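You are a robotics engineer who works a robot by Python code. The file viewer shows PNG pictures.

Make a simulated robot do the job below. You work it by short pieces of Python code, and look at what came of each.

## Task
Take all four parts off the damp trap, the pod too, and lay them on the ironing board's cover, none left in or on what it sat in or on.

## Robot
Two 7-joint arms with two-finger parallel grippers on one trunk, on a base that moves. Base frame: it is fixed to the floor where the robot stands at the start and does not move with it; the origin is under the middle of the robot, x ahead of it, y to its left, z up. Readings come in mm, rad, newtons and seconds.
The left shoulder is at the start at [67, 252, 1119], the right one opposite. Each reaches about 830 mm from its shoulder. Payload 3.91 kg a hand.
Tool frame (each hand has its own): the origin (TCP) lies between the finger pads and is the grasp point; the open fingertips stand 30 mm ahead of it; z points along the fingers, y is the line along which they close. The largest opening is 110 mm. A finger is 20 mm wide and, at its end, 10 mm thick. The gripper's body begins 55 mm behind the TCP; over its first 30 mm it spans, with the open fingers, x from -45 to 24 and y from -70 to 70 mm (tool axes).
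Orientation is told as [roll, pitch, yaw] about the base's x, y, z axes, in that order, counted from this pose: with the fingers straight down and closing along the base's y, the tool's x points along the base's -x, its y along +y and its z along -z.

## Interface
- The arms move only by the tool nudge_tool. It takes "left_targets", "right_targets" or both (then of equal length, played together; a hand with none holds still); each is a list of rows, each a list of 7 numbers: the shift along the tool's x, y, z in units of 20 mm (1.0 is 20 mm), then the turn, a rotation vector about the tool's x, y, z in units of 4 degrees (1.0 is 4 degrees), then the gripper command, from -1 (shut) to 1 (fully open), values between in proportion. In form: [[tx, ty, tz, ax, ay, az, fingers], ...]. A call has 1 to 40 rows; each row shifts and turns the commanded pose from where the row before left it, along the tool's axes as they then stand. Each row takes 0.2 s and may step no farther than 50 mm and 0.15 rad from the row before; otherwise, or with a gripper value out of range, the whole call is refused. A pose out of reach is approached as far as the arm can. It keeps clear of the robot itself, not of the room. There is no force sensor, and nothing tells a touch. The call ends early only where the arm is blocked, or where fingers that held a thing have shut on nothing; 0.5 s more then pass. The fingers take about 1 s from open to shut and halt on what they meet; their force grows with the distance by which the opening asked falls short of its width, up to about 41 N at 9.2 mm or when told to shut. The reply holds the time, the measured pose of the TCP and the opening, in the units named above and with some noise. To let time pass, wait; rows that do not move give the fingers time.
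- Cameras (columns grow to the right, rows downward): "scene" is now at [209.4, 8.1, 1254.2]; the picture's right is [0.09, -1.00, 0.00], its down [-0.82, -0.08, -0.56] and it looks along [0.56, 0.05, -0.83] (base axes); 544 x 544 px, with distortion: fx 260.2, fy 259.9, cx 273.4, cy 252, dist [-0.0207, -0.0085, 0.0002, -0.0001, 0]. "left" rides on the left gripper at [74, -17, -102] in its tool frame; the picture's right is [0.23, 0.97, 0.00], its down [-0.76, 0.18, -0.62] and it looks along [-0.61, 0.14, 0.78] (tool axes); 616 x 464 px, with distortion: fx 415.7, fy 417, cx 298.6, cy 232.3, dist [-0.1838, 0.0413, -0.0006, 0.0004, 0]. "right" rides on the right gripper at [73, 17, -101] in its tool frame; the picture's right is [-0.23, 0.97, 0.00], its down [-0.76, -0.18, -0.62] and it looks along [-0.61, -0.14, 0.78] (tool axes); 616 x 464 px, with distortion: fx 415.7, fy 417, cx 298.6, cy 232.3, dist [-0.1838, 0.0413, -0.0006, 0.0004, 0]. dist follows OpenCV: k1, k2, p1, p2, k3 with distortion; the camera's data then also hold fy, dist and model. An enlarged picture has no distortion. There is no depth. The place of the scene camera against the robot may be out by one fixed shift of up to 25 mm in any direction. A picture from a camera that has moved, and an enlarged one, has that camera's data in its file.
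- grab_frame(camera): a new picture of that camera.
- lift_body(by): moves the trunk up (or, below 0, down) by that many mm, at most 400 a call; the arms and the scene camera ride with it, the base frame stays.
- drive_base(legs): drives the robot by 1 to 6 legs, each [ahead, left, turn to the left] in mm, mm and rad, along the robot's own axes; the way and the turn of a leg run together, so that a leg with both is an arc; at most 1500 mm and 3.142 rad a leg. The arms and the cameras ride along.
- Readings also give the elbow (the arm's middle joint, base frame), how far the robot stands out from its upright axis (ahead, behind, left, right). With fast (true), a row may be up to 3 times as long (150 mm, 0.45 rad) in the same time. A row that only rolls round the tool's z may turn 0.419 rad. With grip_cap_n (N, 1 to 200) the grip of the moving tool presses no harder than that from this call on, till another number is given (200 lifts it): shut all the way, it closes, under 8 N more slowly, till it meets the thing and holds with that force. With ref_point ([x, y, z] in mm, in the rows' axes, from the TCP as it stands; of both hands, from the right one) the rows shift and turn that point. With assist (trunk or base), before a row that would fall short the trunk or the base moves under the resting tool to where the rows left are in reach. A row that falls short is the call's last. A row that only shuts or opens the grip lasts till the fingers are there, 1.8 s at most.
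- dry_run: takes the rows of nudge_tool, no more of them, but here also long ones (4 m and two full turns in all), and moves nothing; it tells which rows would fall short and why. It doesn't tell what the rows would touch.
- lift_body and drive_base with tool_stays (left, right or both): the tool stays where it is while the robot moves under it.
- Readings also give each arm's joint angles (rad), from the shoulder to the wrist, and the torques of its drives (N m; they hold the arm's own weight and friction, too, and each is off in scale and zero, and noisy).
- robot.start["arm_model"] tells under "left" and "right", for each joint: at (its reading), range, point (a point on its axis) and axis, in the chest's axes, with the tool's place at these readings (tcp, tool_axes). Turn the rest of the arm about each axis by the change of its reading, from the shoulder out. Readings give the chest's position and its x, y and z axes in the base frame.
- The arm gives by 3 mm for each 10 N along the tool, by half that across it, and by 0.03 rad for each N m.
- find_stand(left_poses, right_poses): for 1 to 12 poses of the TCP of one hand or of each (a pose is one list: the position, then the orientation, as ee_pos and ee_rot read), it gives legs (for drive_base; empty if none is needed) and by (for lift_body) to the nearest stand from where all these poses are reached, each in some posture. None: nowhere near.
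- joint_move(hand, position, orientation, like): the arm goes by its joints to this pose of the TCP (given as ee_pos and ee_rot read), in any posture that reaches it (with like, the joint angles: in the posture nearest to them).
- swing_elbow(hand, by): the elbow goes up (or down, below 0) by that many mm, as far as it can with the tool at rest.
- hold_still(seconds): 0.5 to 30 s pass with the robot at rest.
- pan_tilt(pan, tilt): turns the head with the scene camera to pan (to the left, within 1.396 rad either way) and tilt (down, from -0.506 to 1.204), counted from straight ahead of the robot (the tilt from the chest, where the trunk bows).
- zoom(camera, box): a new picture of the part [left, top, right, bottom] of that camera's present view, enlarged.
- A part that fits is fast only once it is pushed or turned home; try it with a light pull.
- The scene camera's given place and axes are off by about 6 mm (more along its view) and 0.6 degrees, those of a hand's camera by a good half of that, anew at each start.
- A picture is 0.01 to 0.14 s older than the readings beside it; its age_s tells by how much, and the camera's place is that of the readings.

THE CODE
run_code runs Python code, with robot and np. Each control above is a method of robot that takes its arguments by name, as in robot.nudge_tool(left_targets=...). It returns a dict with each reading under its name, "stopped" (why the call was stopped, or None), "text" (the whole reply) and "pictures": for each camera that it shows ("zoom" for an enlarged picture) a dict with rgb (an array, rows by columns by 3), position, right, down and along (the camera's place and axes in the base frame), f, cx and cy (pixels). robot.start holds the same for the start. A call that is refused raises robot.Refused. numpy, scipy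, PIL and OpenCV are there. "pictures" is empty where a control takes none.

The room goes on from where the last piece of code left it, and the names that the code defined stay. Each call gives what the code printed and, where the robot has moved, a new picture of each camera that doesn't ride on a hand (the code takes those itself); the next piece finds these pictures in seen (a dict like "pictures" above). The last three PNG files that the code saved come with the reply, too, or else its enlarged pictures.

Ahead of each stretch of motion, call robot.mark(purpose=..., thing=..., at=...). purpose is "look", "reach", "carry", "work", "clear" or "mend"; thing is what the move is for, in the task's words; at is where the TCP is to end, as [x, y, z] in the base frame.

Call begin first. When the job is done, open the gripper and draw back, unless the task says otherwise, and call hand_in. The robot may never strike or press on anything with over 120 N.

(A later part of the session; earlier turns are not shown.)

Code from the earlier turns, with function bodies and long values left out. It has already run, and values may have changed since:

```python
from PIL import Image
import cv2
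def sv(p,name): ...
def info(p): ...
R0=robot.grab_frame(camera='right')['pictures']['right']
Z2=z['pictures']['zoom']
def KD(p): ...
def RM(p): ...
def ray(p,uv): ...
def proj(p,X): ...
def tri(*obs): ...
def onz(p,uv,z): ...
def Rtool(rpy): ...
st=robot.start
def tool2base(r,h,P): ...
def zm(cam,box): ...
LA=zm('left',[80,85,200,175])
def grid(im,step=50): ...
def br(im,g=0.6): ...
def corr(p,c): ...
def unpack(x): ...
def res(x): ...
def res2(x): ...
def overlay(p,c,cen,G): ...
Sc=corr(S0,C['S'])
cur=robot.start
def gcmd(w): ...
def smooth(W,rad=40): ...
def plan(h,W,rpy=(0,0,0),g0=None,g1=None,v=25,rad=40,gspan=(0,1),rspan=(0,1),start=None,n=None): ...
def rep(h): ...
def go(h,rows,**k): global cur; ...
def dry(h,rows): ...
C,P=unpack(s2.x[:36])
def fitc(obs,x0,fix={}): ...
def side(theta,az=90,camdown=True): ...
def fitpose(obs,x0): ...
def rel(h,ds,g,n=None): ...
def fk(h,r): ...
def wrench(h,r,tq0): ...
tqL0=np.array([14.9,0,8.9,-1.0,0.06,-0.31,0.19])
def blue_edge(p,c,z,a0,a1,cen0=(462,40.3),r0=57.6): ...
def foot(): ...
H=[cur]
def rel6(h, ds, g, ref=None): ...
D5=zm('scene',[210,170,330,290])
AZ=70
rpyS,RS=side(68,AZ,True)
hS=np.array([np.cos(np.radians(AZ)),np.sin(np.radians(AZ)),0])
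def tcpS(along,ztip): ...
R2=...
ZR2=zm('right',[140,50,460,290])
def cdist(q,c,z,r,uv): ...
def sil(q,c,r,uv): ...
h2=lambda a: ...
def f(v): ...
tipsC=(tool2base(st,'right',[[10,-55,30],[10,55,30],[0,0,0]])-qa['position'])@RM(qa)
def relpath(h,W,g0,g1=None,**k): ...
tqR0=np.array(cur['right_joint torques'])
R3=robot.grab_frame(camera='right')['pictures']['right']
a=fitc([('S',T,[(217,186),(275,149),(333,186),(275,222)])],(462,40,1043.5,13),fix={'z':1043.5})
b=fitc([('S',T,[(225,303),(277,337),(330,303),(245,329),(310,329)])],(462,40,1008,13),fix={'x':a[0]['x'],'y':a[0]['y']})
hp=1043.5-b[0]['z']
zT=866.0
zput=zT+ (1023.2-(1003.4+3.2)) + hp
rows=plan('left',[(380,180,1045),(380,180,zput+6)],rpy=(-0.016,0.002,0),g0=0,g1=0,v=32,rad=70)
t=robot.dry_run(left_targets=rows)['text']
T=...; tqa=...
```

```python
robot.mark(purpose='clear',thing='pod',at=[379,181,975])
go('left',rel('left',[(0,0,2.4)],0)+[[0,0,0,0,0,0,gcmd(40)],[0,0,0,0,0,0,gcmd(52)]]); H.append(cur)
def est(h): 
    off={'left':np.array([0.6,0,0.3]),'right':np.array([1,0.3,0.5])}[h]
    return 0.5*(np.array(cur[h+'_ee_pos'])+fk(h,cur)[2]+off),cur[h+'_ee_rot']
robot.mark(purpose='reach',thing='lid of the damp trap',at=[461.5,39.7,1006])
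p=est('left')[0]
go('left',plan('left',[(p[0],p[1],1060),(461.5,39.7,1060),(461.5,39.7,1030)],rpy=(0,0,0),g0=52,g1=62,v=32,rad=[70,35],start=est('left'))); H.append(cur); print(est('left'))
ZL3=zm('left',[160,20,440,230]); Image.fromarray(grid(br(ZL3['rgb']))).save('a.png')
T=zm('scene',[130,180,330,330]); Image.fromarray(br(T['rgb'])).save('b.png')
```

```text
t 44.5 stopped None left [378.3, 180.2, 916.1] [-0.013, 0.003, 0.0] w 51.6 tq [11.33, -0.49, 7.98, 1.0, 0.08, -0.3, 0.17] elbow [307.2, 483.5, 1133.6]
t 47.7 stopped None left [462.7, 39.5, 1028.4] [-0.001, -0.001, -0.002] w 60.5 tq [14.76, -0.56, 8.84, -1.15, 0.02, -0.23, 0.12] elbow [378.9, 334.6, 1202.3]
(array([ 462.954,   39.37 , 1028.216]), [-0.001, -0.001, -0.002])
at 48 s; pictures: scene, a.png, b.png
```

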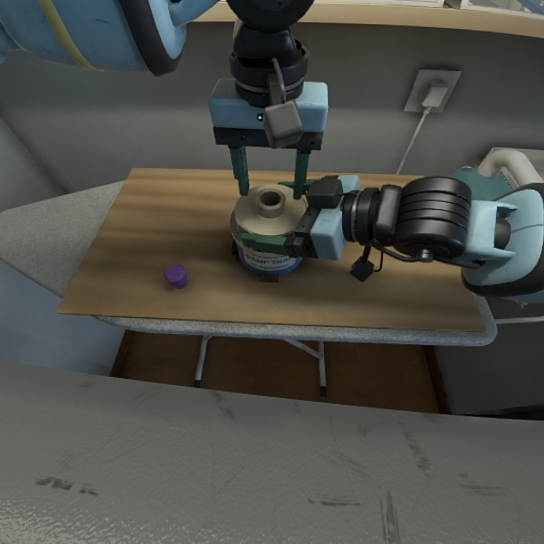

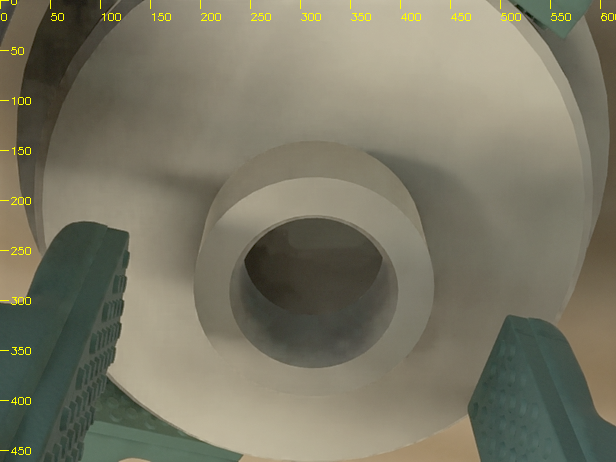

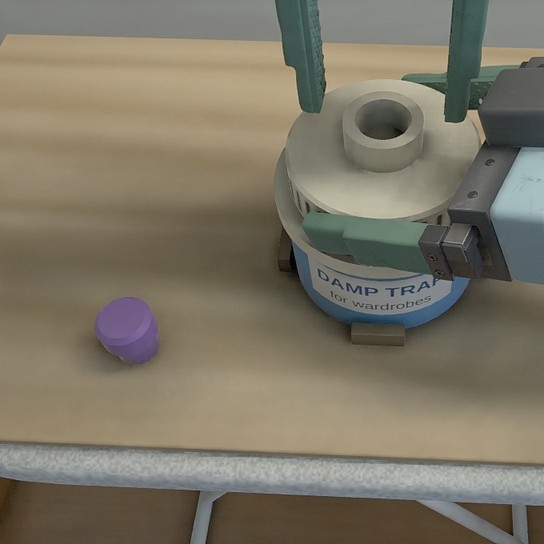

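```python
qa=corr(LA,C['L']); tcpCL=(tool2base(st,'left',[[0,0,0]])[0]-qa['position'])@RM(qa)
def tcp_of(p,c='L'):
    q=corr(p,C[c]); return q['position']+RM(q)@(tcpCL if c=='L' else tipsC[2])
a=fitc([('L',ZL3,[(194,287),(434,285),(314,177),(230,211),(398,210)])],(462,40,987,21),fix={'r':21.05}); print(a,tcp_of(ZL3))
a2=fitc([('L',ZL3,[(194,287),(434,285),(314,177),(230,211),(398,210)])],(462,40,987,21),fix={'z':988}); print(a2)
d=np.array([a2[0]['x'],a2[0]['y']])-tcp_of(ZL3)[:2]; print(d)
assert np.abs(d).max()<4
go('left',relpath('left',[(d[0]-0.5,d[1],1006.5-1028.3)],60,54,n=4)+[[0,0,0,0,0,0,gcmd(54)]]); H.append(cur); tqa=np.array(cur['left_joint torques'])
go('left',[[0,0,0,0,0,0,-1]],grip_cap_n=35); H.append(cur); stl=cur; print(wrench('left',cur,tqa),est('left'))
robot.mark(purpose='work',thing='damp trap',at=[457,26,965])
go('right',[[0,0,0,0,0,0,1]]+rel('right',[(0,0,-1.2),(0,0,-1.2)],110)); H.append(cur)
print(wrench('left',cur,tqa),wrench('right',cur,tqR0))
R4=robot.grab_frame(camera='right')['pictures']['right']; Image.fromarray(br(R4['rgb'])).save('b.png')
T=zm('scene',[210,150,350,290]); Image.fromarray(br(T['rgb'])).save('a.png')
```

```text
({'r': 21.05, 'x': np.float64(462.0), 'y': np.float64(38.7), 'z': np.float64(986.2)}, np.float64(0.19)) [ 461.425   37.974 1028.37 ]
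({'z': 988, 'x': np.float64(461.1), 'y': np.float64(38.4), 'r': np.float64(20.8)}, np.float64(0.19))
[-0.325  0.426]
t 49.0 stopped None left [461.4, 39.7, 1007.1] [-0.001, 0.001, -0.002] w 53.6 tq [15.29, -0.48, 9.22, -0.61, 0.07, -0.37, 0.18] elbow [382.6, 339.0, 1193.7]
t 49.8 stopped None left [460.4, 40.3, 1007.8] [-0.002, 0.001, -0.002] w 41.0 tq [14.99, -0.18, 8.78, -0.92, 0.05, -0.55, 0.19] elbow [380.4, 339.0, 1195.5]
[-1.213 -0.265  0.523 -0.13  -0.24  -0.009] (array([ 460.596,   39.347, 1007.956]), [-0.002, 0.001, -0.002])
t 50.9 stopped None right [459.2, 25.6, 965.1] [-0.001, -1.187, 1.224] w 110.1 tq [13.06, 1.62, 6.93, 1.84, -0.09, -0.49, -0.05] elbow [320.2, -438.2, 1012.0]
[ 0.176 -1.213  0.737  0.298  0.055  0.01 ] [-1.484  2.463 -0.013  0.095 -0.301 -0.544]
at 51 s; pictures: scene, b.png, a.png
```

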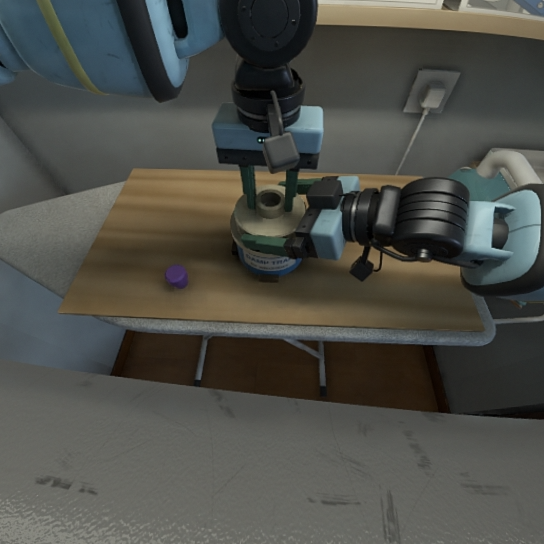

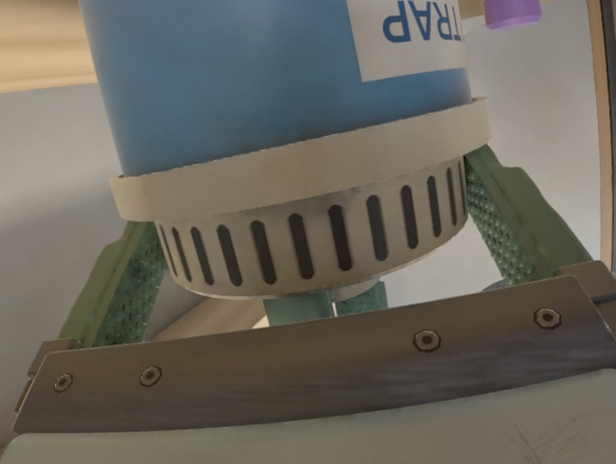

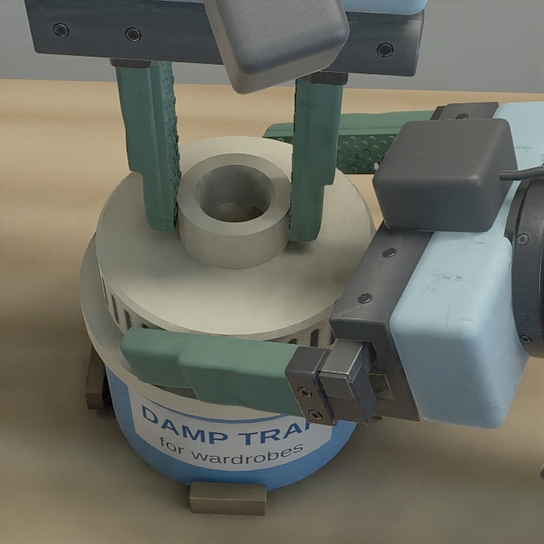

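```python
robot.mark(purpose='work',thing='lid of the damp trap',at=[461,40,1060])
go('left',rel('left',[(0.3,0,1.5),(0.3,0,3),(0,0,3),(0,0,3),(0,0,1.5)],0)); H.append(cur)
print(wrench('left',cur,tqa),wrench('right',cur,tqR0),cur['right_ee_pos'],fk('left',cur)[2])
R4=robot.grab_frame(camera='right')['pictures']['right']; Image.fromarray(br(R4['rgb'])).save('b.png')
```

```text
t 52.3 stopped None left [462.5, 40.5, 1012.9] [-0.006, 0.006, -0.001] w 41.0 tq [21.66, 1.17, 14.98, -2.84, -0.38, -0.43, 0.13] elbow [381.3, 340.9, 1197.7]
[ -3.874  -0.238 -17.067  -0.099  -0.284   0.053] [-0.548  4.64  10.872 -0.1   -0.217 -0.926] [457.8, 25.3, 971.8] [ 461.255   39.284 1013.001]
at 52 s; pictures: scene, b.png
```

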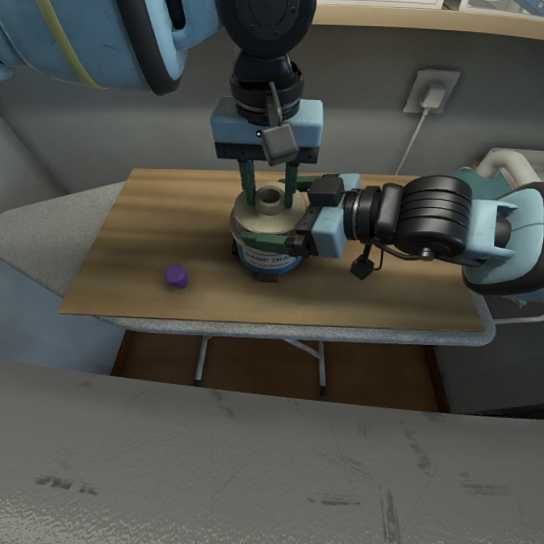

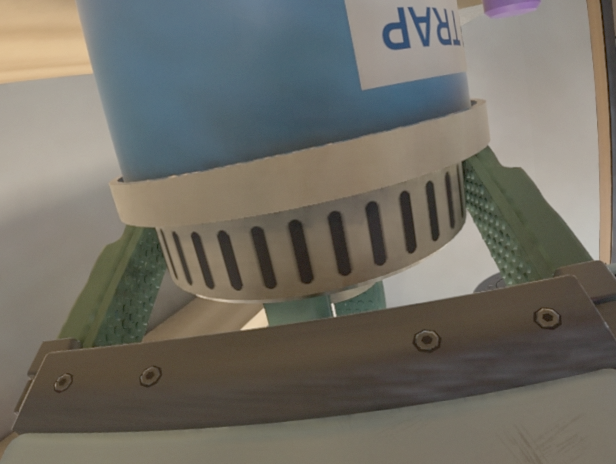

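```python
def go2(l,r,**k):
    global cur
    cur=robot.nudge_tool(left_targets=l,right_targets=r,**k); rep('left'); rep('right'); H.append(cur)
go2(rel('left',[(0,0,0.3),(0,0,0.7),(0,0,0.7),(0,0,0.7),(0,0,0.4)],0),rel('right',[(0,0,-1.5),(0,0,-2.5),(0,0,-2.5),(0,0,-2.5),(0,0,-1.5)],110))
print(wrench('left',cur,tqa),wrench('right',cur,tqR0),fk('left',cur)[2])
R4=robot.grab_frame(camera='right')['pictures']['right']; Image.fromarray(br(R4['rgb'])).save('b.png')
```

```text
t 53.5 stopped None left [462.9, 41.4, 1011.1] [-0.001, 0.005, -0.001] w 41.4 tq [26.59, 0.65, 19.9, -3.75, -0.23, -0.05, 0.18] elbow [383.6, 339.5, 1192.7]
t 53.5 stopped None right [457.3, 24.7, 967.3] [0.003, -1.225, 1.226] w 110.1 tq [3.47, 5.15, -4.82, -1.86, 0.49, 3.49, -0.32] elbow [316.8, -440.0, 1003.1]
[ -4.471   3.311 -30.44   -0.35   -0.479   0.003] [ 0.042  4.682 26.358 -0.312  0.101 -0.753] [ 461.762   40.333 1011.605]
at 54 s; pictures: scene, b.png
```

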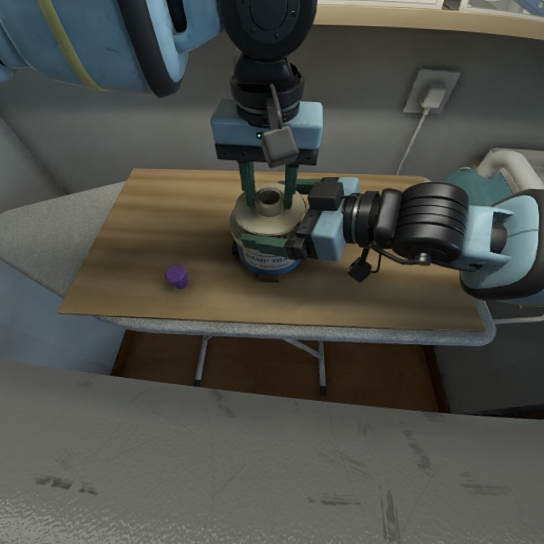

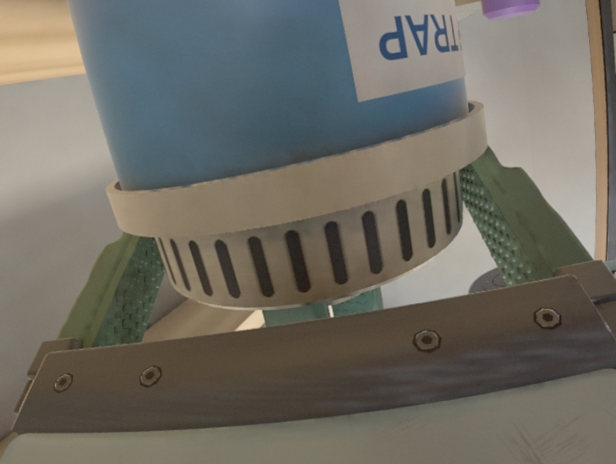

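```python
A=zm('right',[90,160,210,260]); B=zm('right',[400,85,510,200]); D=zm('right',[240,140,380,260])
Image.fromarray(np.hstack([br(A['rgb']),br(B['rgb'])])).save('a.png')
L6=robot.grab_frame(camera='left')['pictures']['left']
Image.fromarray(np.hstack([br(D['rgb']),br(L6['rgb'])])).save('b.png')
T=zm('scene',[222,195,272,245]); T2=zm('left',[400,20,520,130])
Image.fromarray(np.hstack([br(T['rgb'])[:462],br(T2['rgb'])])).save('c.png')
```

```text
Traceback (most recent call last):
  File "code48", line 5, in <module>
    Image.fromarray(np.hstack([br(D['rgb']),br(L6['rgb'])])).save('b.png')
                    ~~~~~~~~~^^^^^^^^^^^^^^^^^^^^^^^^^^^^^^
ValueError: all the input array dimensions except for the concatenation axis must match exactly, but along dimension 0, the array at index 0 has size 462 and the array at index 1 has size 464
at 54 s; pictures: a.png
```

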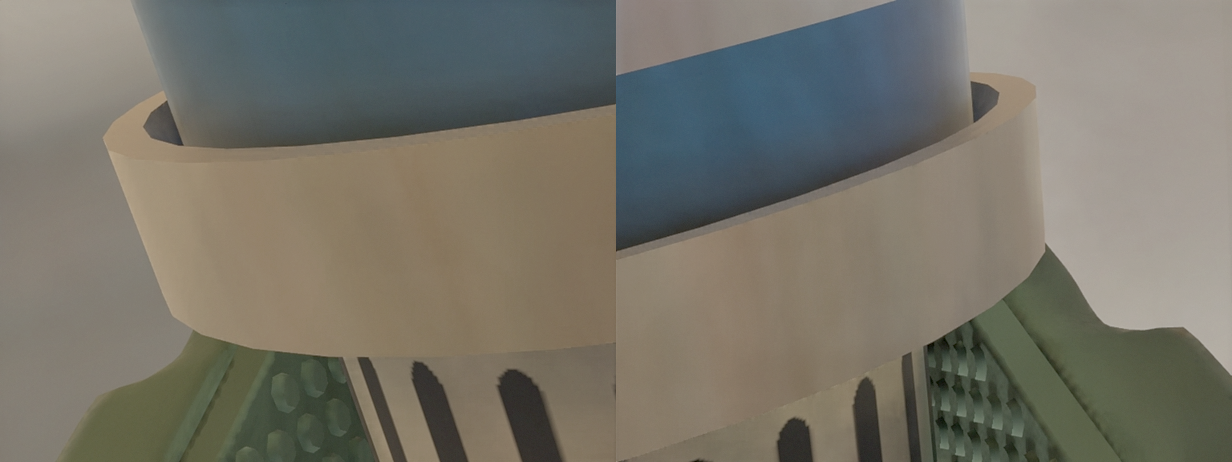

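```python
Image.fromarray(np.hstack([br(D['rgb']),br(L6['rgb'])[:462]])).save('b.png')
T=zm('scene',[222,195,272,245]); T2=zm('left',[400,20,520,130])
Image.fromarray(np.hstack([br(T['rgb'])[:462],br(T2['rgb'])])).save('c.png')
Image.fromarray(cv2.resize(ZR2['rgb'][120:300,60:300],None,fx=4,fy=4,interpolation=cv2.INTER_CUBIC)).save('a.png')
```

```text
at 54 s; pictures: b.png, c.png, a.png
```

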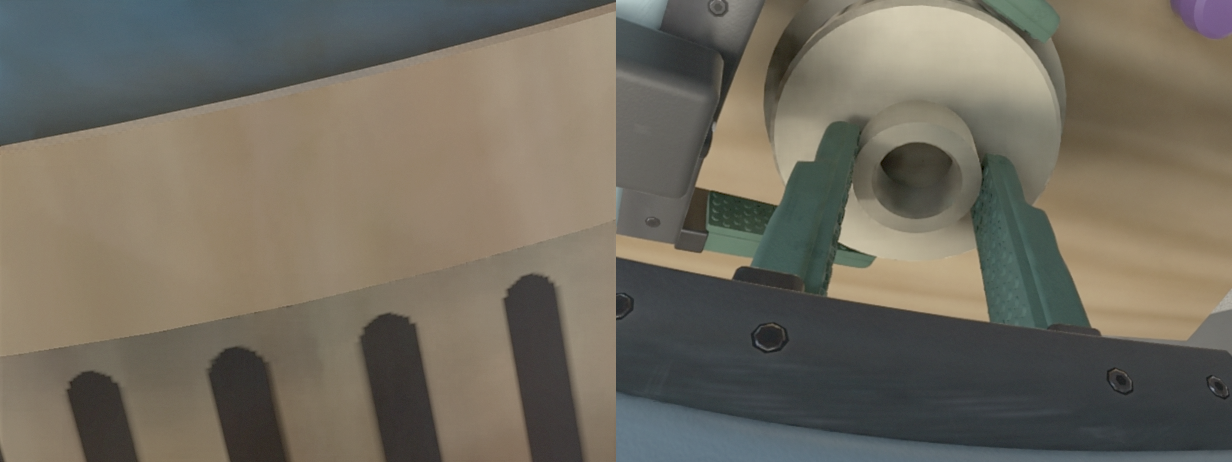

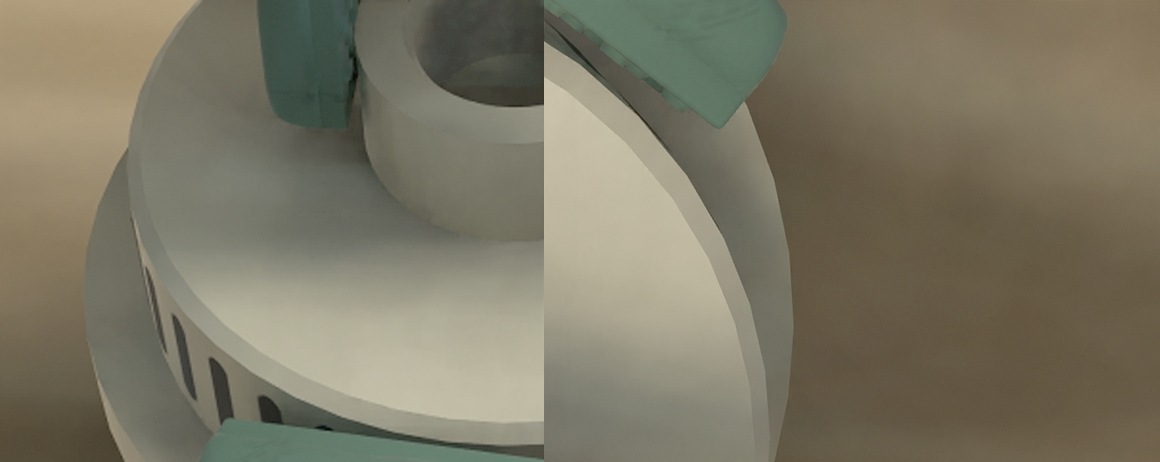

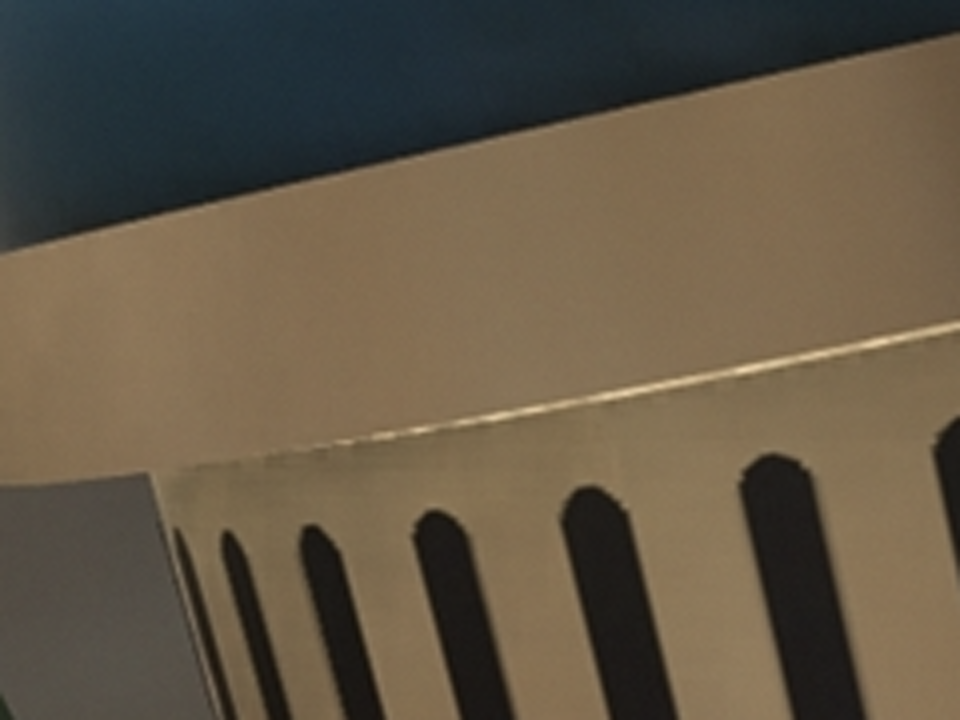

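```python
Rc=corr(R0,C['R']); Z2c=corr(Z2,C['S'])
print('tip',tri((Z2c,(455,401)),(Rc,(70,84))))
print('dial',tri((Z2c,(423,131)),(Rc,(112,234))))
print('button',tri((Z2c,(538,128)),(Rc,(70,228))))
print('handle foot',tri((Z2c,(480,255)),(Rc,(80,163))))
print('rest corner',tri((Z2c,(535,425)),(Rc,(36,85))))
p,a,t=fk('right',H[-4]); print(p,t); print(cur['right_joint angles'])
T=zm('scene',[330,230,410,310]); Image.fromarray(br(T['rgb'])).save('a.png')
print(proj(corr(T,C['S']),corr(R4,C['R'])['position']),T['f']/((R4['position']-T['position'])@T['along']))
```

```text
tip (array([ 400.3, -396.5,  833.5]), [3.4, 3.4])
dial (array([ 554.8, -384. ,  914.6]), [0.5, 0.5])
button (array([ 499.9, -377.4,  973.9]), [0.2, 0.2])
handle foot (array([ 466.5, -385.8,  901.9]), [3.9, 3.9])
rest corner (array([ 388.2, -437.5,  834.4]), [3.8, 3.8])
[[  66.54  -183.202 1121.21 ]
 [  66.54  -253.202 1121.224]
 [ 137.115 -315.616 1088.136]
 [ 321.074 -438.352 1008.978]
 [ 364.329 -345.181 1011.858]
 [ 396.219 -140.425 1038.062]
 [ 413.489  -92.497 1017.36 ]] [455.769  25.139 966.42 ]
[1.602, 0.682, -1.351, 2.142, -2.25, 0.496, -2.782]
[[150.99  235.568]] 4.6946142664541535
at 54 s; pictures: a.png
```

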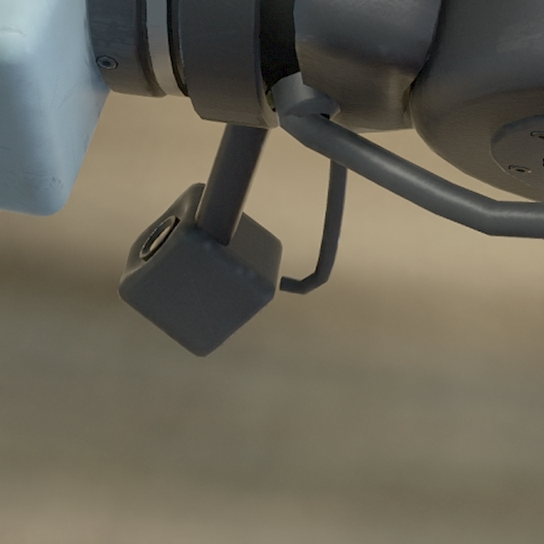

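```python
robot.mark(purpose='mend',thing='damp trap',at=[446.5,-3,929])
go2(rel('left',[(0,0,-2.3),(-0.3,0,-4),(-0.3,0,-4),(0,0,-3),(0,0,-1.5)],0),rel('right',[(0,0,1),(0,0,2.4),(0,0,3.5),(0,0,3.5),(0,0,2.5)],110))
print(wrench('left',cur,tqa),wrench('right',cur,tqR0),est('left'),est('right'))
rpy62,R62=side(62,AZ,True)
p0=np.array([457.3,25.7,966.6])
rows=plan('right',[p0-50*hS+[0,0,2.5],p0-50*hS+[0,0,-37.8],p0-31*hS+[0,0,-37.8]],rpy=rpy62,g0=110,g1=110,start=(p0,rpyS),rad=10,v=12,rspan=(0.2,0.8))
t=robot.dry_run(right_targets=rows)['text']; print(t)
if t.startswith('every') and abs(est('left')[0][2]-1007.5)<2.5:
    go('right',rows); H.append(cur); print(p0-31*hS+[0,0,-37.8],est('right'))
    R4=robot.grab_frame(camera='right')['pictures']['right']; Image.fromarray(br(R4['rgb'])).save('b.png')
    T=zm('scene',[210,170,350,310]); Image.fromarray(br(T['rgb'])).save('a.png')
```

```text
t 54.9 stopped None left [461.2, 40.9, 1010.3] [0.001, 0.001, 0.0] w 40.9 tq [15.14, -0.34, 8.98, -1.07, -0.45, 0.2, 0.22] elbow [383.6, 337.7, 1192.9]
t 54.9 stopped None right [457.5, 24.5, 967.4] [0.002, -1.186, 1.22] w 110.1 tq [13.29, 0.37, 7.51, 2.47, -0.16, -0.57, 0.05] elbow [323.4, -436.3, 1010.4]
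[-1.652  0.612  1.967  0.355  0.296 -0.039] [ 0.093 -0.976 -1.624  0.432 -0.216  0.203] (array([ 461.609,   39.877, 1010.197]), [0.001, 0.001, 0.0]) (array([457.893,  24.771, 967.771]), [0.002, -1.186, 1.22])
every row is in reach
at 55 s; pictures: scene
```

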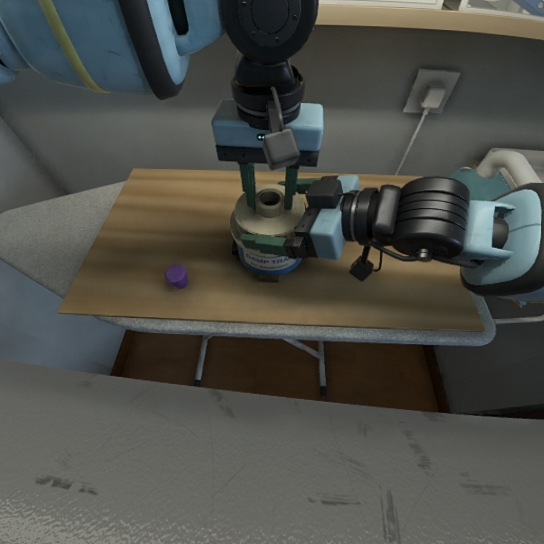

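```python
R4=robot.grab_frame(camera='right')['pictures']['right']; Image.fromarray(np.hstack([br(R3['rgb']),br(R4['rgb'])])).save('b.png')
T=zm('scene',[210,170,330,290]); Image.fromarray(np.hstack([br(D5['rgb']),br(T['rgb'])])).save('a.png')
```

```text
at 55 s; pictures: b.png, a.png
```

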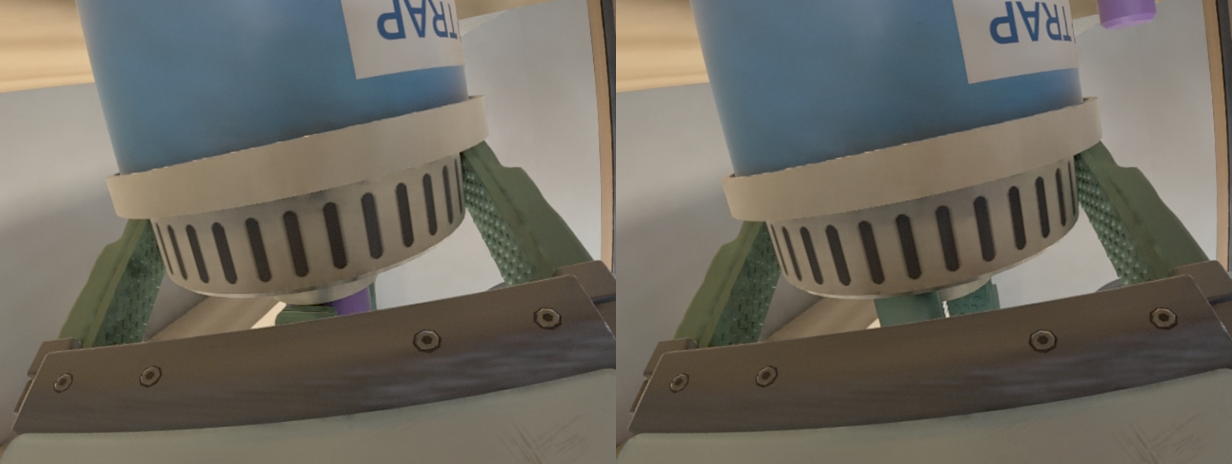

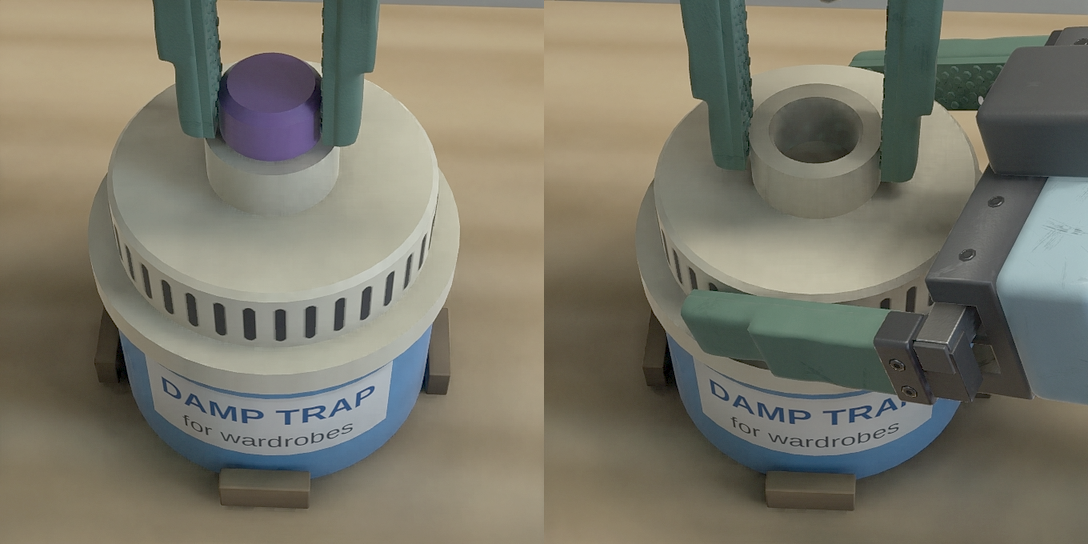

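```python
robot.mark(purpose='reach',thing='tub of the damp trap',at=[446.5,-3,929])
go('right',rows); H.append(cur); print(p0-31*hS+[0,0,-37.8],est('right')); tqR1=np.array(cur['right_joint torques'])
print(wrench('left',cur,tqa))
R4=robot.grab_frame(camera='right')['pictures']['right']
go('right',[[0,0,0,0,0,0,-1]],grip_cap_n=35); H.append(cur); print(wrench('left',cur,tqa),wrench('right',cur,tqR1))
R5=robot.grab_frame(camera='right')['pictures']['right']; Image.fromarray(np.hstack([br(R4['rgb']),br(R5['rgb'])])).save('b.png')
T=zm('scene',[210,170,350,310]); Image.fromarray(br(T['rgb'])).save('a.png')
```

```text
t 57.9 stopped None right [447.2, -3.6, 928.5] [-0.007, -1.079, 1.225] w 110.1 tq [12.23, -0.15, 7.83, 3.16, -0.19, -0.8, -0.01] elbow [306.1, -458.7, 1011.1]
[446.697  -3.43  928.8  ] (array([447.114,  -4.415, 929.196]), [-0.007, -1.079, 1.225])
[-1.793 -1.233  3.626  0.612  0.023  0.052]
t 58.4 stopped None right [447.1, -3.2, 928.5] [-0.007, -1.079, 1.222] w 109.0 tq [12.7, -0.84, 7.14, 3.21, -0.03, -0.91, -0.11] elbow [307.5, -461.0, 1009.2]
[-1.925 -0.823  3.77   0.597  0.057 -0.008] [-1.528 -1.479  0.429  0.066 -0.249 -0.615]
at 58 s; pictures: scene, b.png, a.png
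```

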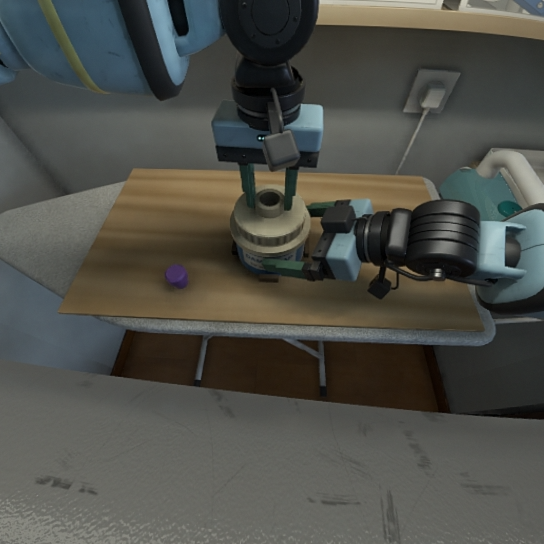

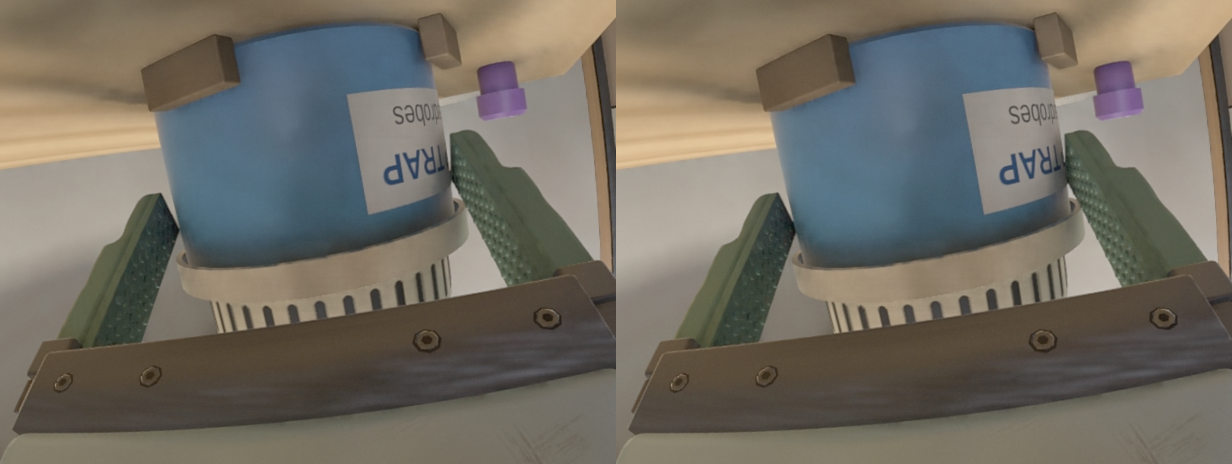

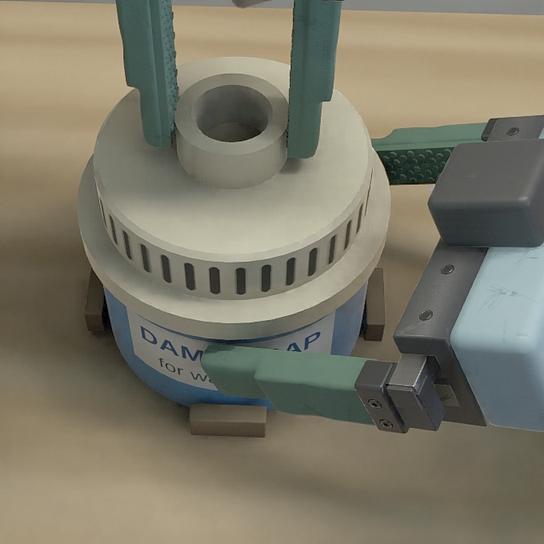

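```python
robot.mark(purpose='work',thing='lid of the damp trap',at=[461,40,1060])
go2(rel('left',[(0,0,1),(0,0,2),(0,0,3),(0,0,3),(0,0,2.5),(0,0,1.5)],0),rel('right',[0.5*hS+[0,0,-1.5],0.5*hS+[0,0,-2],0.5*hS+[0,0,-2],(0,0,-1),(0,0,-0.5),(0,0,0)],0))
print(wrench('left',cur,tqa),wrench('right',cur,tqR1),fk('left',cur)[2])
R5=robot.grab_frame(camera='right')['pictures']['right']; Image.fromarray(br(R5['rgb'])).save('b.png')
```

```text
t 59.9 stopped None left [459.5, 40.3, 1020.7] [-0.002, 0.0, 0.001] w 40.9 tq [15.54, -0.41, 9.34, -0.98, 0.12, -0.39, 0.2] elbow [381.8, 338.4, 1195.9]
t 59.9 stopped None right [445.6, -2.3, 928.4] [-0.01, -1.1, 1.231] w 108.9 tq [9.25, 2.33, 2.95, 0.96, 0.18, 0.74, -0.04] elbow [302.4, -454.9, 1006.9]
[-1.172  0.57  -0.876 -0.121 -0.275 -0.02 ] [-1.133  3.996 10.44  -0.421 -0.155 -0.651] [ 460.325   39.804 1019.794]
at 60 s; pictures: scene, b.png
```

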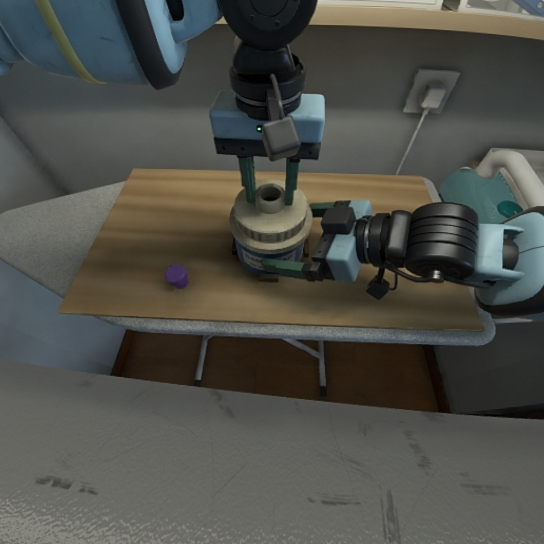

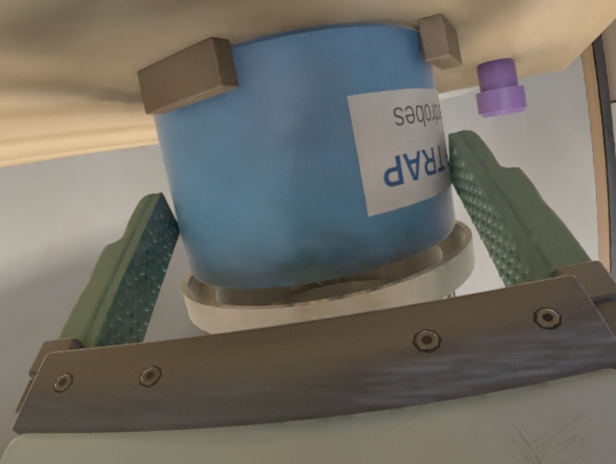

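```python
Image.fromarray(grid(br(cv2.resize(R2['rgb'][200:400,100:400],None,fx=3,fy=3,interpolation=cv2.INTER_CUBIC)),100)).save('a.png')
o,d1=ray(Sc,(200,22.5)); _,d2=ray(Sc,(350,24)); nrm=np.cross(d1,d2)
q=corr(ZR2,C['R'])
for uv in [(250,918),(400,820),(525,738)]:
    oo,d=ray(q,h2(uv)); print(oo+d*((o-oo)@nrm)/(d@nrm))
for uv in [(0,115),(67,192)]:
    oo,d=ray(Sc,uv); print('corner',oo+d*(745-oo[1])/d[1])
```

```text
[ 726.984  225.369 1112.123]
[ 720.276  308.805 1112.736]
[ 713.28   398.099 1113.346]
corner [756.358 745.    929.543]
corner [761.808 745.    662.142]
at 60 s; pictures: a.png
```

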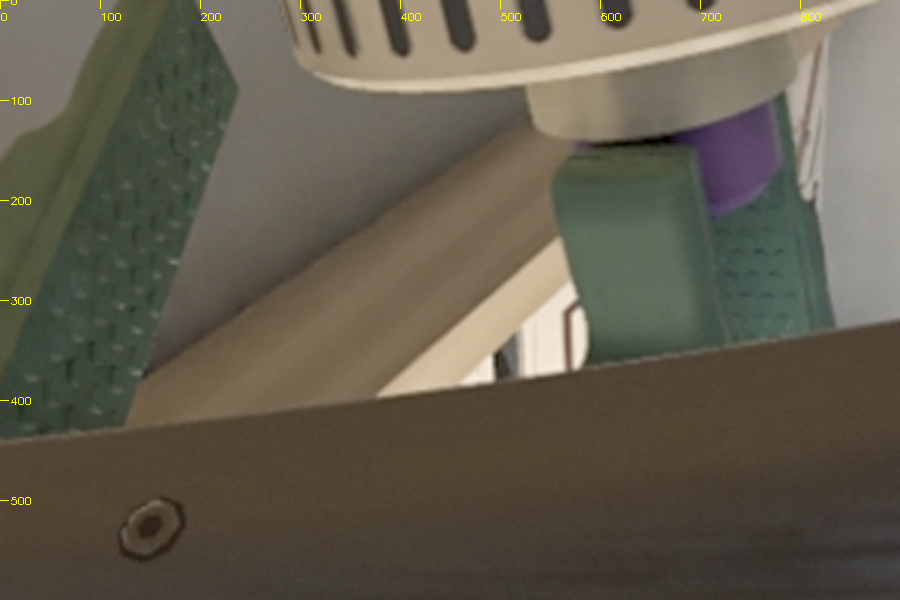

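```python
q=corr(R2,C['R'])
for uv in [(226,332.7),(256,306),(286,279.3)]:
    oo,d=ray(q,uv); print(oo+d*((o-oo)@nrm)/(d@nrm))
print(cur['stands out'],H[-1]['left_ee_pos'])
```

```text
[ 653.454  168.106 1131.542]
[ 650.827  226.588 1131.445]
[ 647.453  298.222 1131.365]
[518.0, 297.0, 394.0, 526.0] [459.5, 40.3, 1020.7]
at 60 s; pictures: none, as the robot has not moved
```

```python
robot.mark(purpose='carry',thing='lid of the damp trap',at=[548,292,944])
go2(relpath('left',[(0,0,52)],0,n=6),rel('right',[(0,0,0.5),(0,0,1),(0,0,1.2),(0,0,1.2),(0,0,1),(0,0,0.5)],0))
print(wrench('left',cur,tqa),wrench('right',cur,tqR1))
T=zm('scene',[200,140,350,290]); Image.fromarray(br(T['rgb'])).save('a.png')
R5=robot.grab_frame(camera='right')['pictures']['right']; Image.fromarray(br(R5['rgb'])).save('b.png')
```

```text
t 61.8 stopped None left [462.4, 41.3, 1073.5] [-0.002, 0.0, 0.001] w 40.9 tq [14.75, 0.54, 8.83, -1.44, 0.05, -0.27, 0.18] elbow [375.0, 334.9, 1225.8]
t 61.8 stopped None right [446.1, -3.1, 929.1] [-0.004, -1.089, 1.226] w 108.9 tq [12.92, 0.88, 7.57, 1.32, -0.26, -0.62, 0.06] elbow [307.6, -456.9, 1011.1]
[-2.666 -1.183  0.559  0.318 -0.466  0.001] [-4.851  0.641  1.294 -0.141 -0.324 -0.525]
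at 62 s; pictures: scene, a.png, b.png
```

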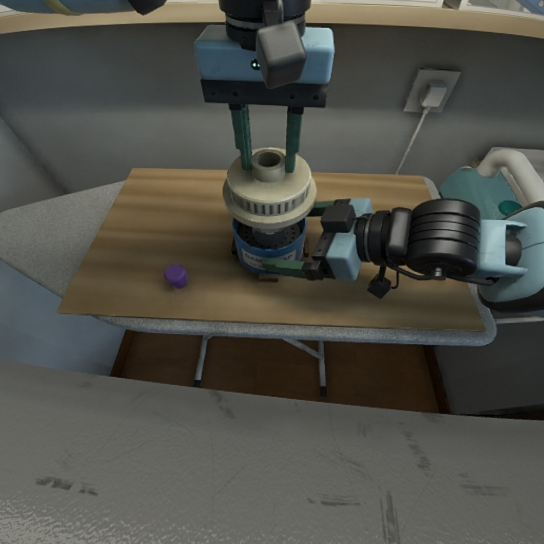

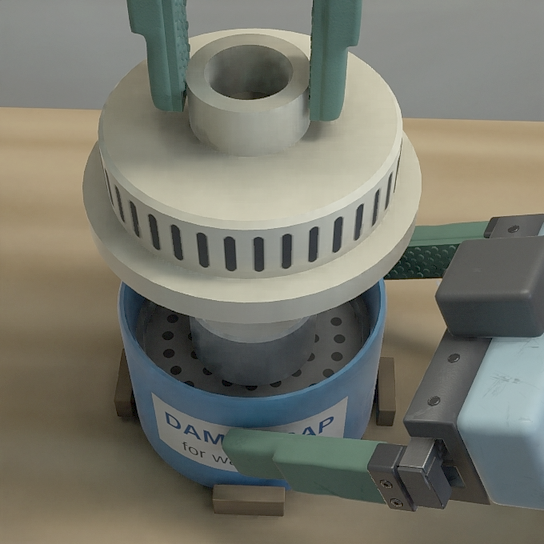

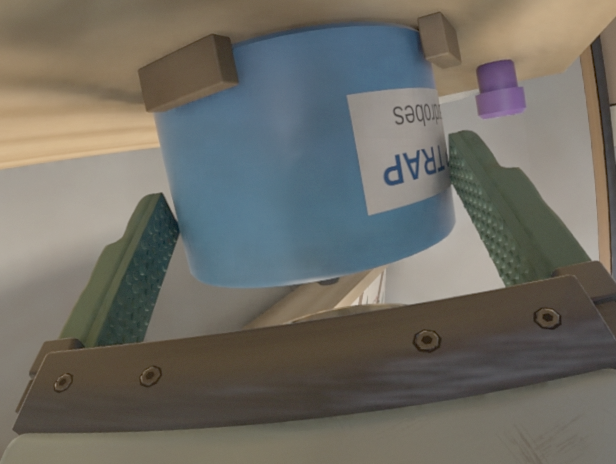

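```python
rows=plan('left',[(548,292,1060),(548,292,949)],rpy=(0,0,0),g0=0,g1=0,v=32,rad=80,start=est('left'))
t=robot.dry_run(left_targets=rows)['text']; print(t)
if t.startswith('every'):
    go('left',rows); H.append(cur); tqb=np.array(cur['left_joint torques']); print(est('left'),cur['stands out'])
    T6=zm('scene',[220,180,320,280]); Image.fromarray(grid(br(cv2.resize(T6['rgb'],None,fx=2,fy=2,interpolation=cv2.INTER_CUBIC)),100)).save('a.png')
    R6=zm('right',[240,220,420,330]); Image.fromarray(grid(br(R6['rgb']))).save('b.png')
    L6=robot.grab_frame(camera='left')['pictures']['left']; Image.fromarray(br(L6['rgb'])).save('c.png')
```

```text
every row is in reach
t 65.6 stopped None left [546.8, 292.1, 947.2] [0.0, 0.0, 0.001] w 40.9 tq [15.35, -0.9, 9.49, 0.58, 0.08, -0.28, 0.19] elbow [305.0, 483.9, 1145.7]
(array([547.423, 292.054, 947.277]), [0.0, 0.0, 0.001]) [600.0, 296.0, 555.0, 525.0]
at 66 s; pictures: scene, a.png, b.png, c.png
```

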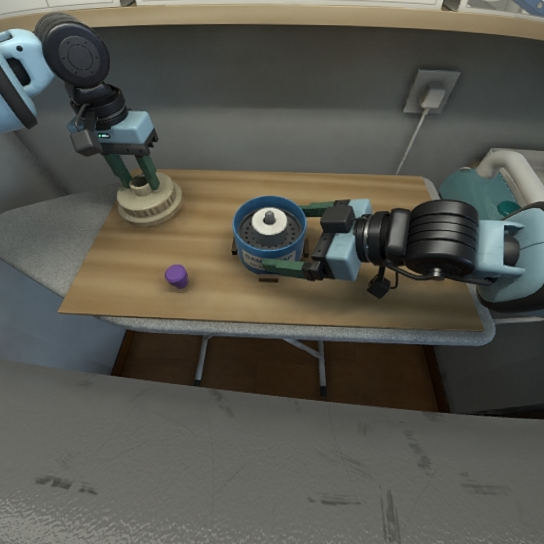

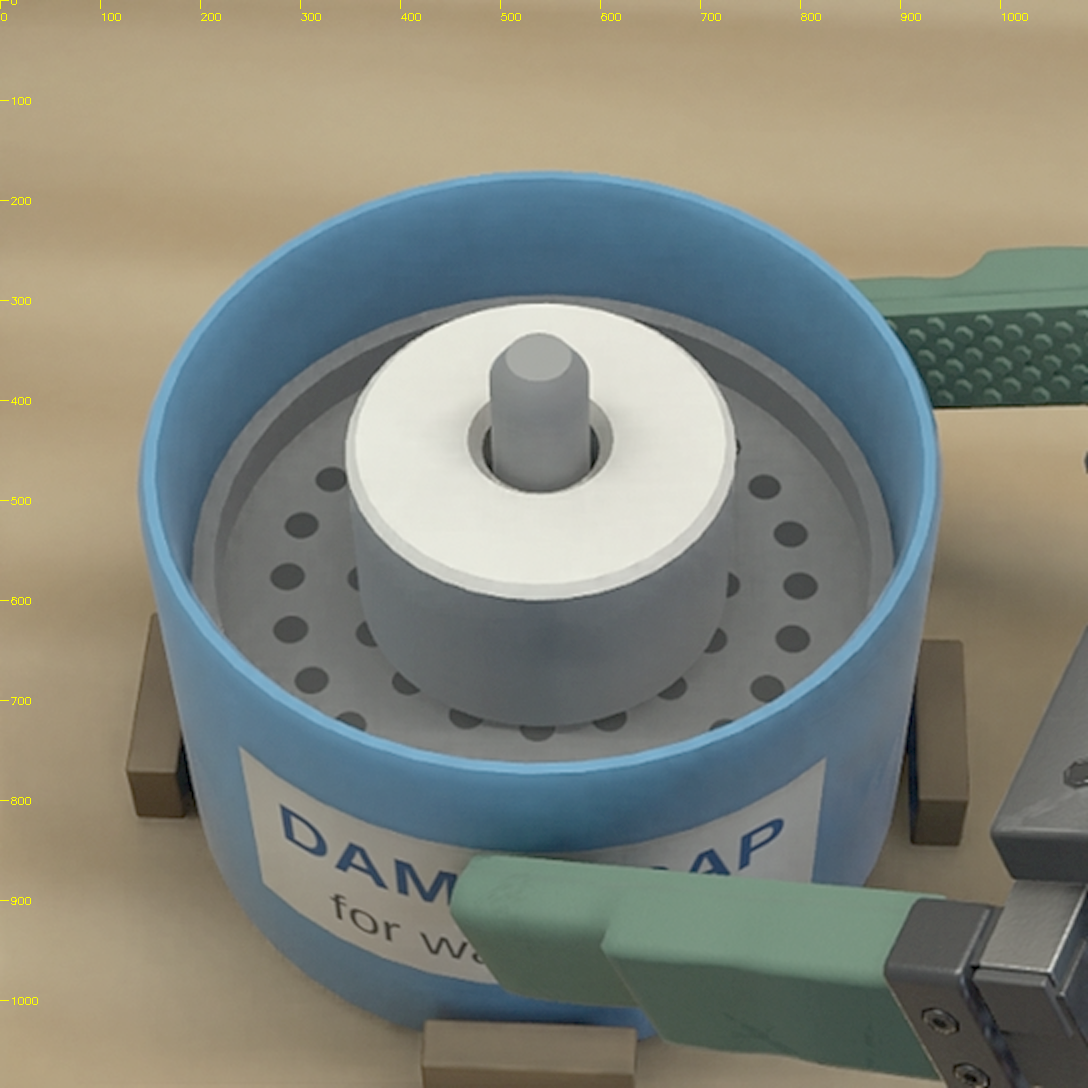

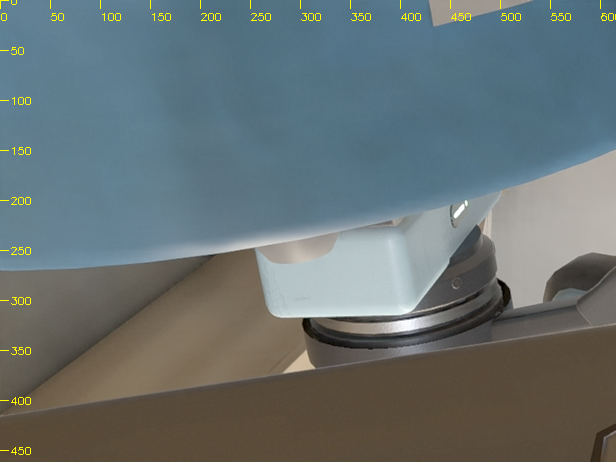

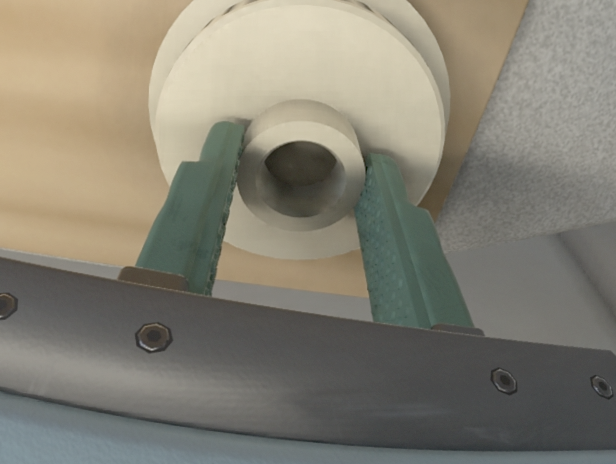

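```python
go('left',rel('left',[(0,0,-1.6),(0,0,-1.8),(0,0,-1.1)],0)); H.append(cur)
print(wrench('left',cur,tqb),est('left'))
hh=lambda L:[tuple(h2(u)) for u in L]
rim=fitc([('S',T6,hh([(139,480),(545,170),(941,480),(537,774),(300,712),(800,695)]))],(462,40,940,58.4),fix={'r':58.3}); print('rim',rim)
rim2=fitc([('S',T6,hh([(139,480),(545,170),(941,480),(537,774)]))],(462,40,940,58.4),fix={'x':461.6}); print('rim',rim2)
cx,cy=rim2[0]['x'],rim2[0]['y']
tt=fitc([('S',T6,hh([(355,440),(541,304),(727,440),(538,584)]))],(462,40,940,28),fix={'x':cx}); print('tab top',tt)
tc=fitc([('S',T6,hh([(346,450),(736,450),(538,600)]))],(462,40,940,28),fix={'x':cx}); print('tab cham',tc)
print('tab bot',fitc([('S',T6,hh([(538,726),(420,684),(660,683)]))],(462,40,910,28),fix={'x':cx,'y':cy,'r':tc[0]['r']}))
print('post top',fitc([('S',T6,hh([(505,357),(539,333),(572,357),(539,381)]))],(462,40,960,5),fix={'x':cx}))
print('post r',sil(corr(T6,C['S']),np.array([cx,cy]),0,h2((490,400))),sil(corr(T6,C['S']),np.array([cx,cy]),0,h2((590,400))))
print('holes',fitc([('S',T6,hh([(331,479),(301,525),(287,576),(290,629),(312,680),(764,486),(790,533),(800,586),(792,638),(767,688)]))],(462,40,910,40),fix={'x':cx}))
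print('tray rim',fitc([('S',T6,hh([(193,560),(893,570),(545,294),(300,370),(800,385)]))],(462,40,910,54),fix={'x':cx}))
```

```text
t 66.5 stopped None left [546.6, 291.4, 942.8] [-0.002, 0.0, 0.001] w 40.9 tq [14.98, -0.82, 9.37, 0.64, 0.03, -0.28, 0.21] elbow [305.6, 483.6, 1141.6]
[ 0.454 -0.076  0.643 -0.02   0.122 -0.02 ] (array([546.98 , 291.481, 942.933]), [-0.002, 0.0, 0.001])
rim ({'r': 58.3, 'x': np.float64(467.8), 'y': np.float64(42.0), 'z': np.float64(932.6)}, np.float64(0.75))
rim ({'x': 461.6, 'y': np.float64(41.2), 'z': np.float64(939.6), 'r': np.float64(57.2)}, np.float64(0.59))
tab top ({'x': 461.6, 'y': np.float64(41.1), 'z': np.float64(941.8), 'r': np.float64(26.5)}, np.float64(0.2))
tab cham ({'x': 461.6, 'y': np.float64(41.1), 'z': np.float64(940.4), 'r': np.float64(28.1)}, np.float64(0.0))
tab bot ({'x': 461.6, 'y': np.float64(41.2), 'r': np.float64(28.1), 'z': np.float64(911.0)}, np.float64(0.74))
post top ({'x': 461.6, 'y': np.float64(41.1), 'z': np.float64(959.1), 'r': np.float64(4.5)}, np.float64(0.1))
post r 6.925687396189296 7.187887167046032
holes ({'x': 461.6, 'y': np.float64(41.3), 'z': np.float64(908.7), 'r': np.float64(39.3)}, np.float64(0.12))
tray rim ({'x': 461.6, 'y': np.float64(41.5), 'z': np.float64(916.0), 'r': np.float64(52.8)}, np.float64(0.43))
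at 67 s; pictures: scene
```

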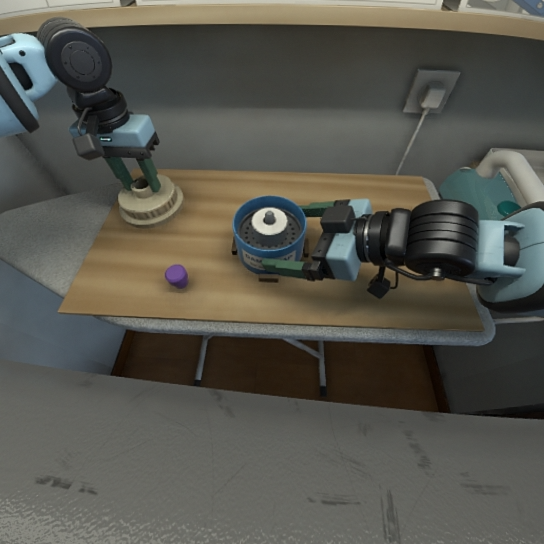

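```python
go('left',rel('left',[(0,0,-1.2),(0,0,-1.0)],0)); H.append(cur)
print(wrench('left',cur,tqb),est('left'))
```

```text
t 67.3 stopped None left [547.2, 291.3, 943.3] [0.005, 0.0, -0.001] w 40.9 tq [13.26, -0.91, 8.26, -0.26, 0.0, -0.33, 0.11] elbow [307.0, 480.2, 1141.3]
[-4.565 -0.483  3.907  0.002 -0.848  0.077] (array([547.805, 291.604, 943.064]), [0.005, 0.0, -0.001])
at 67 s; pictures: scene
```

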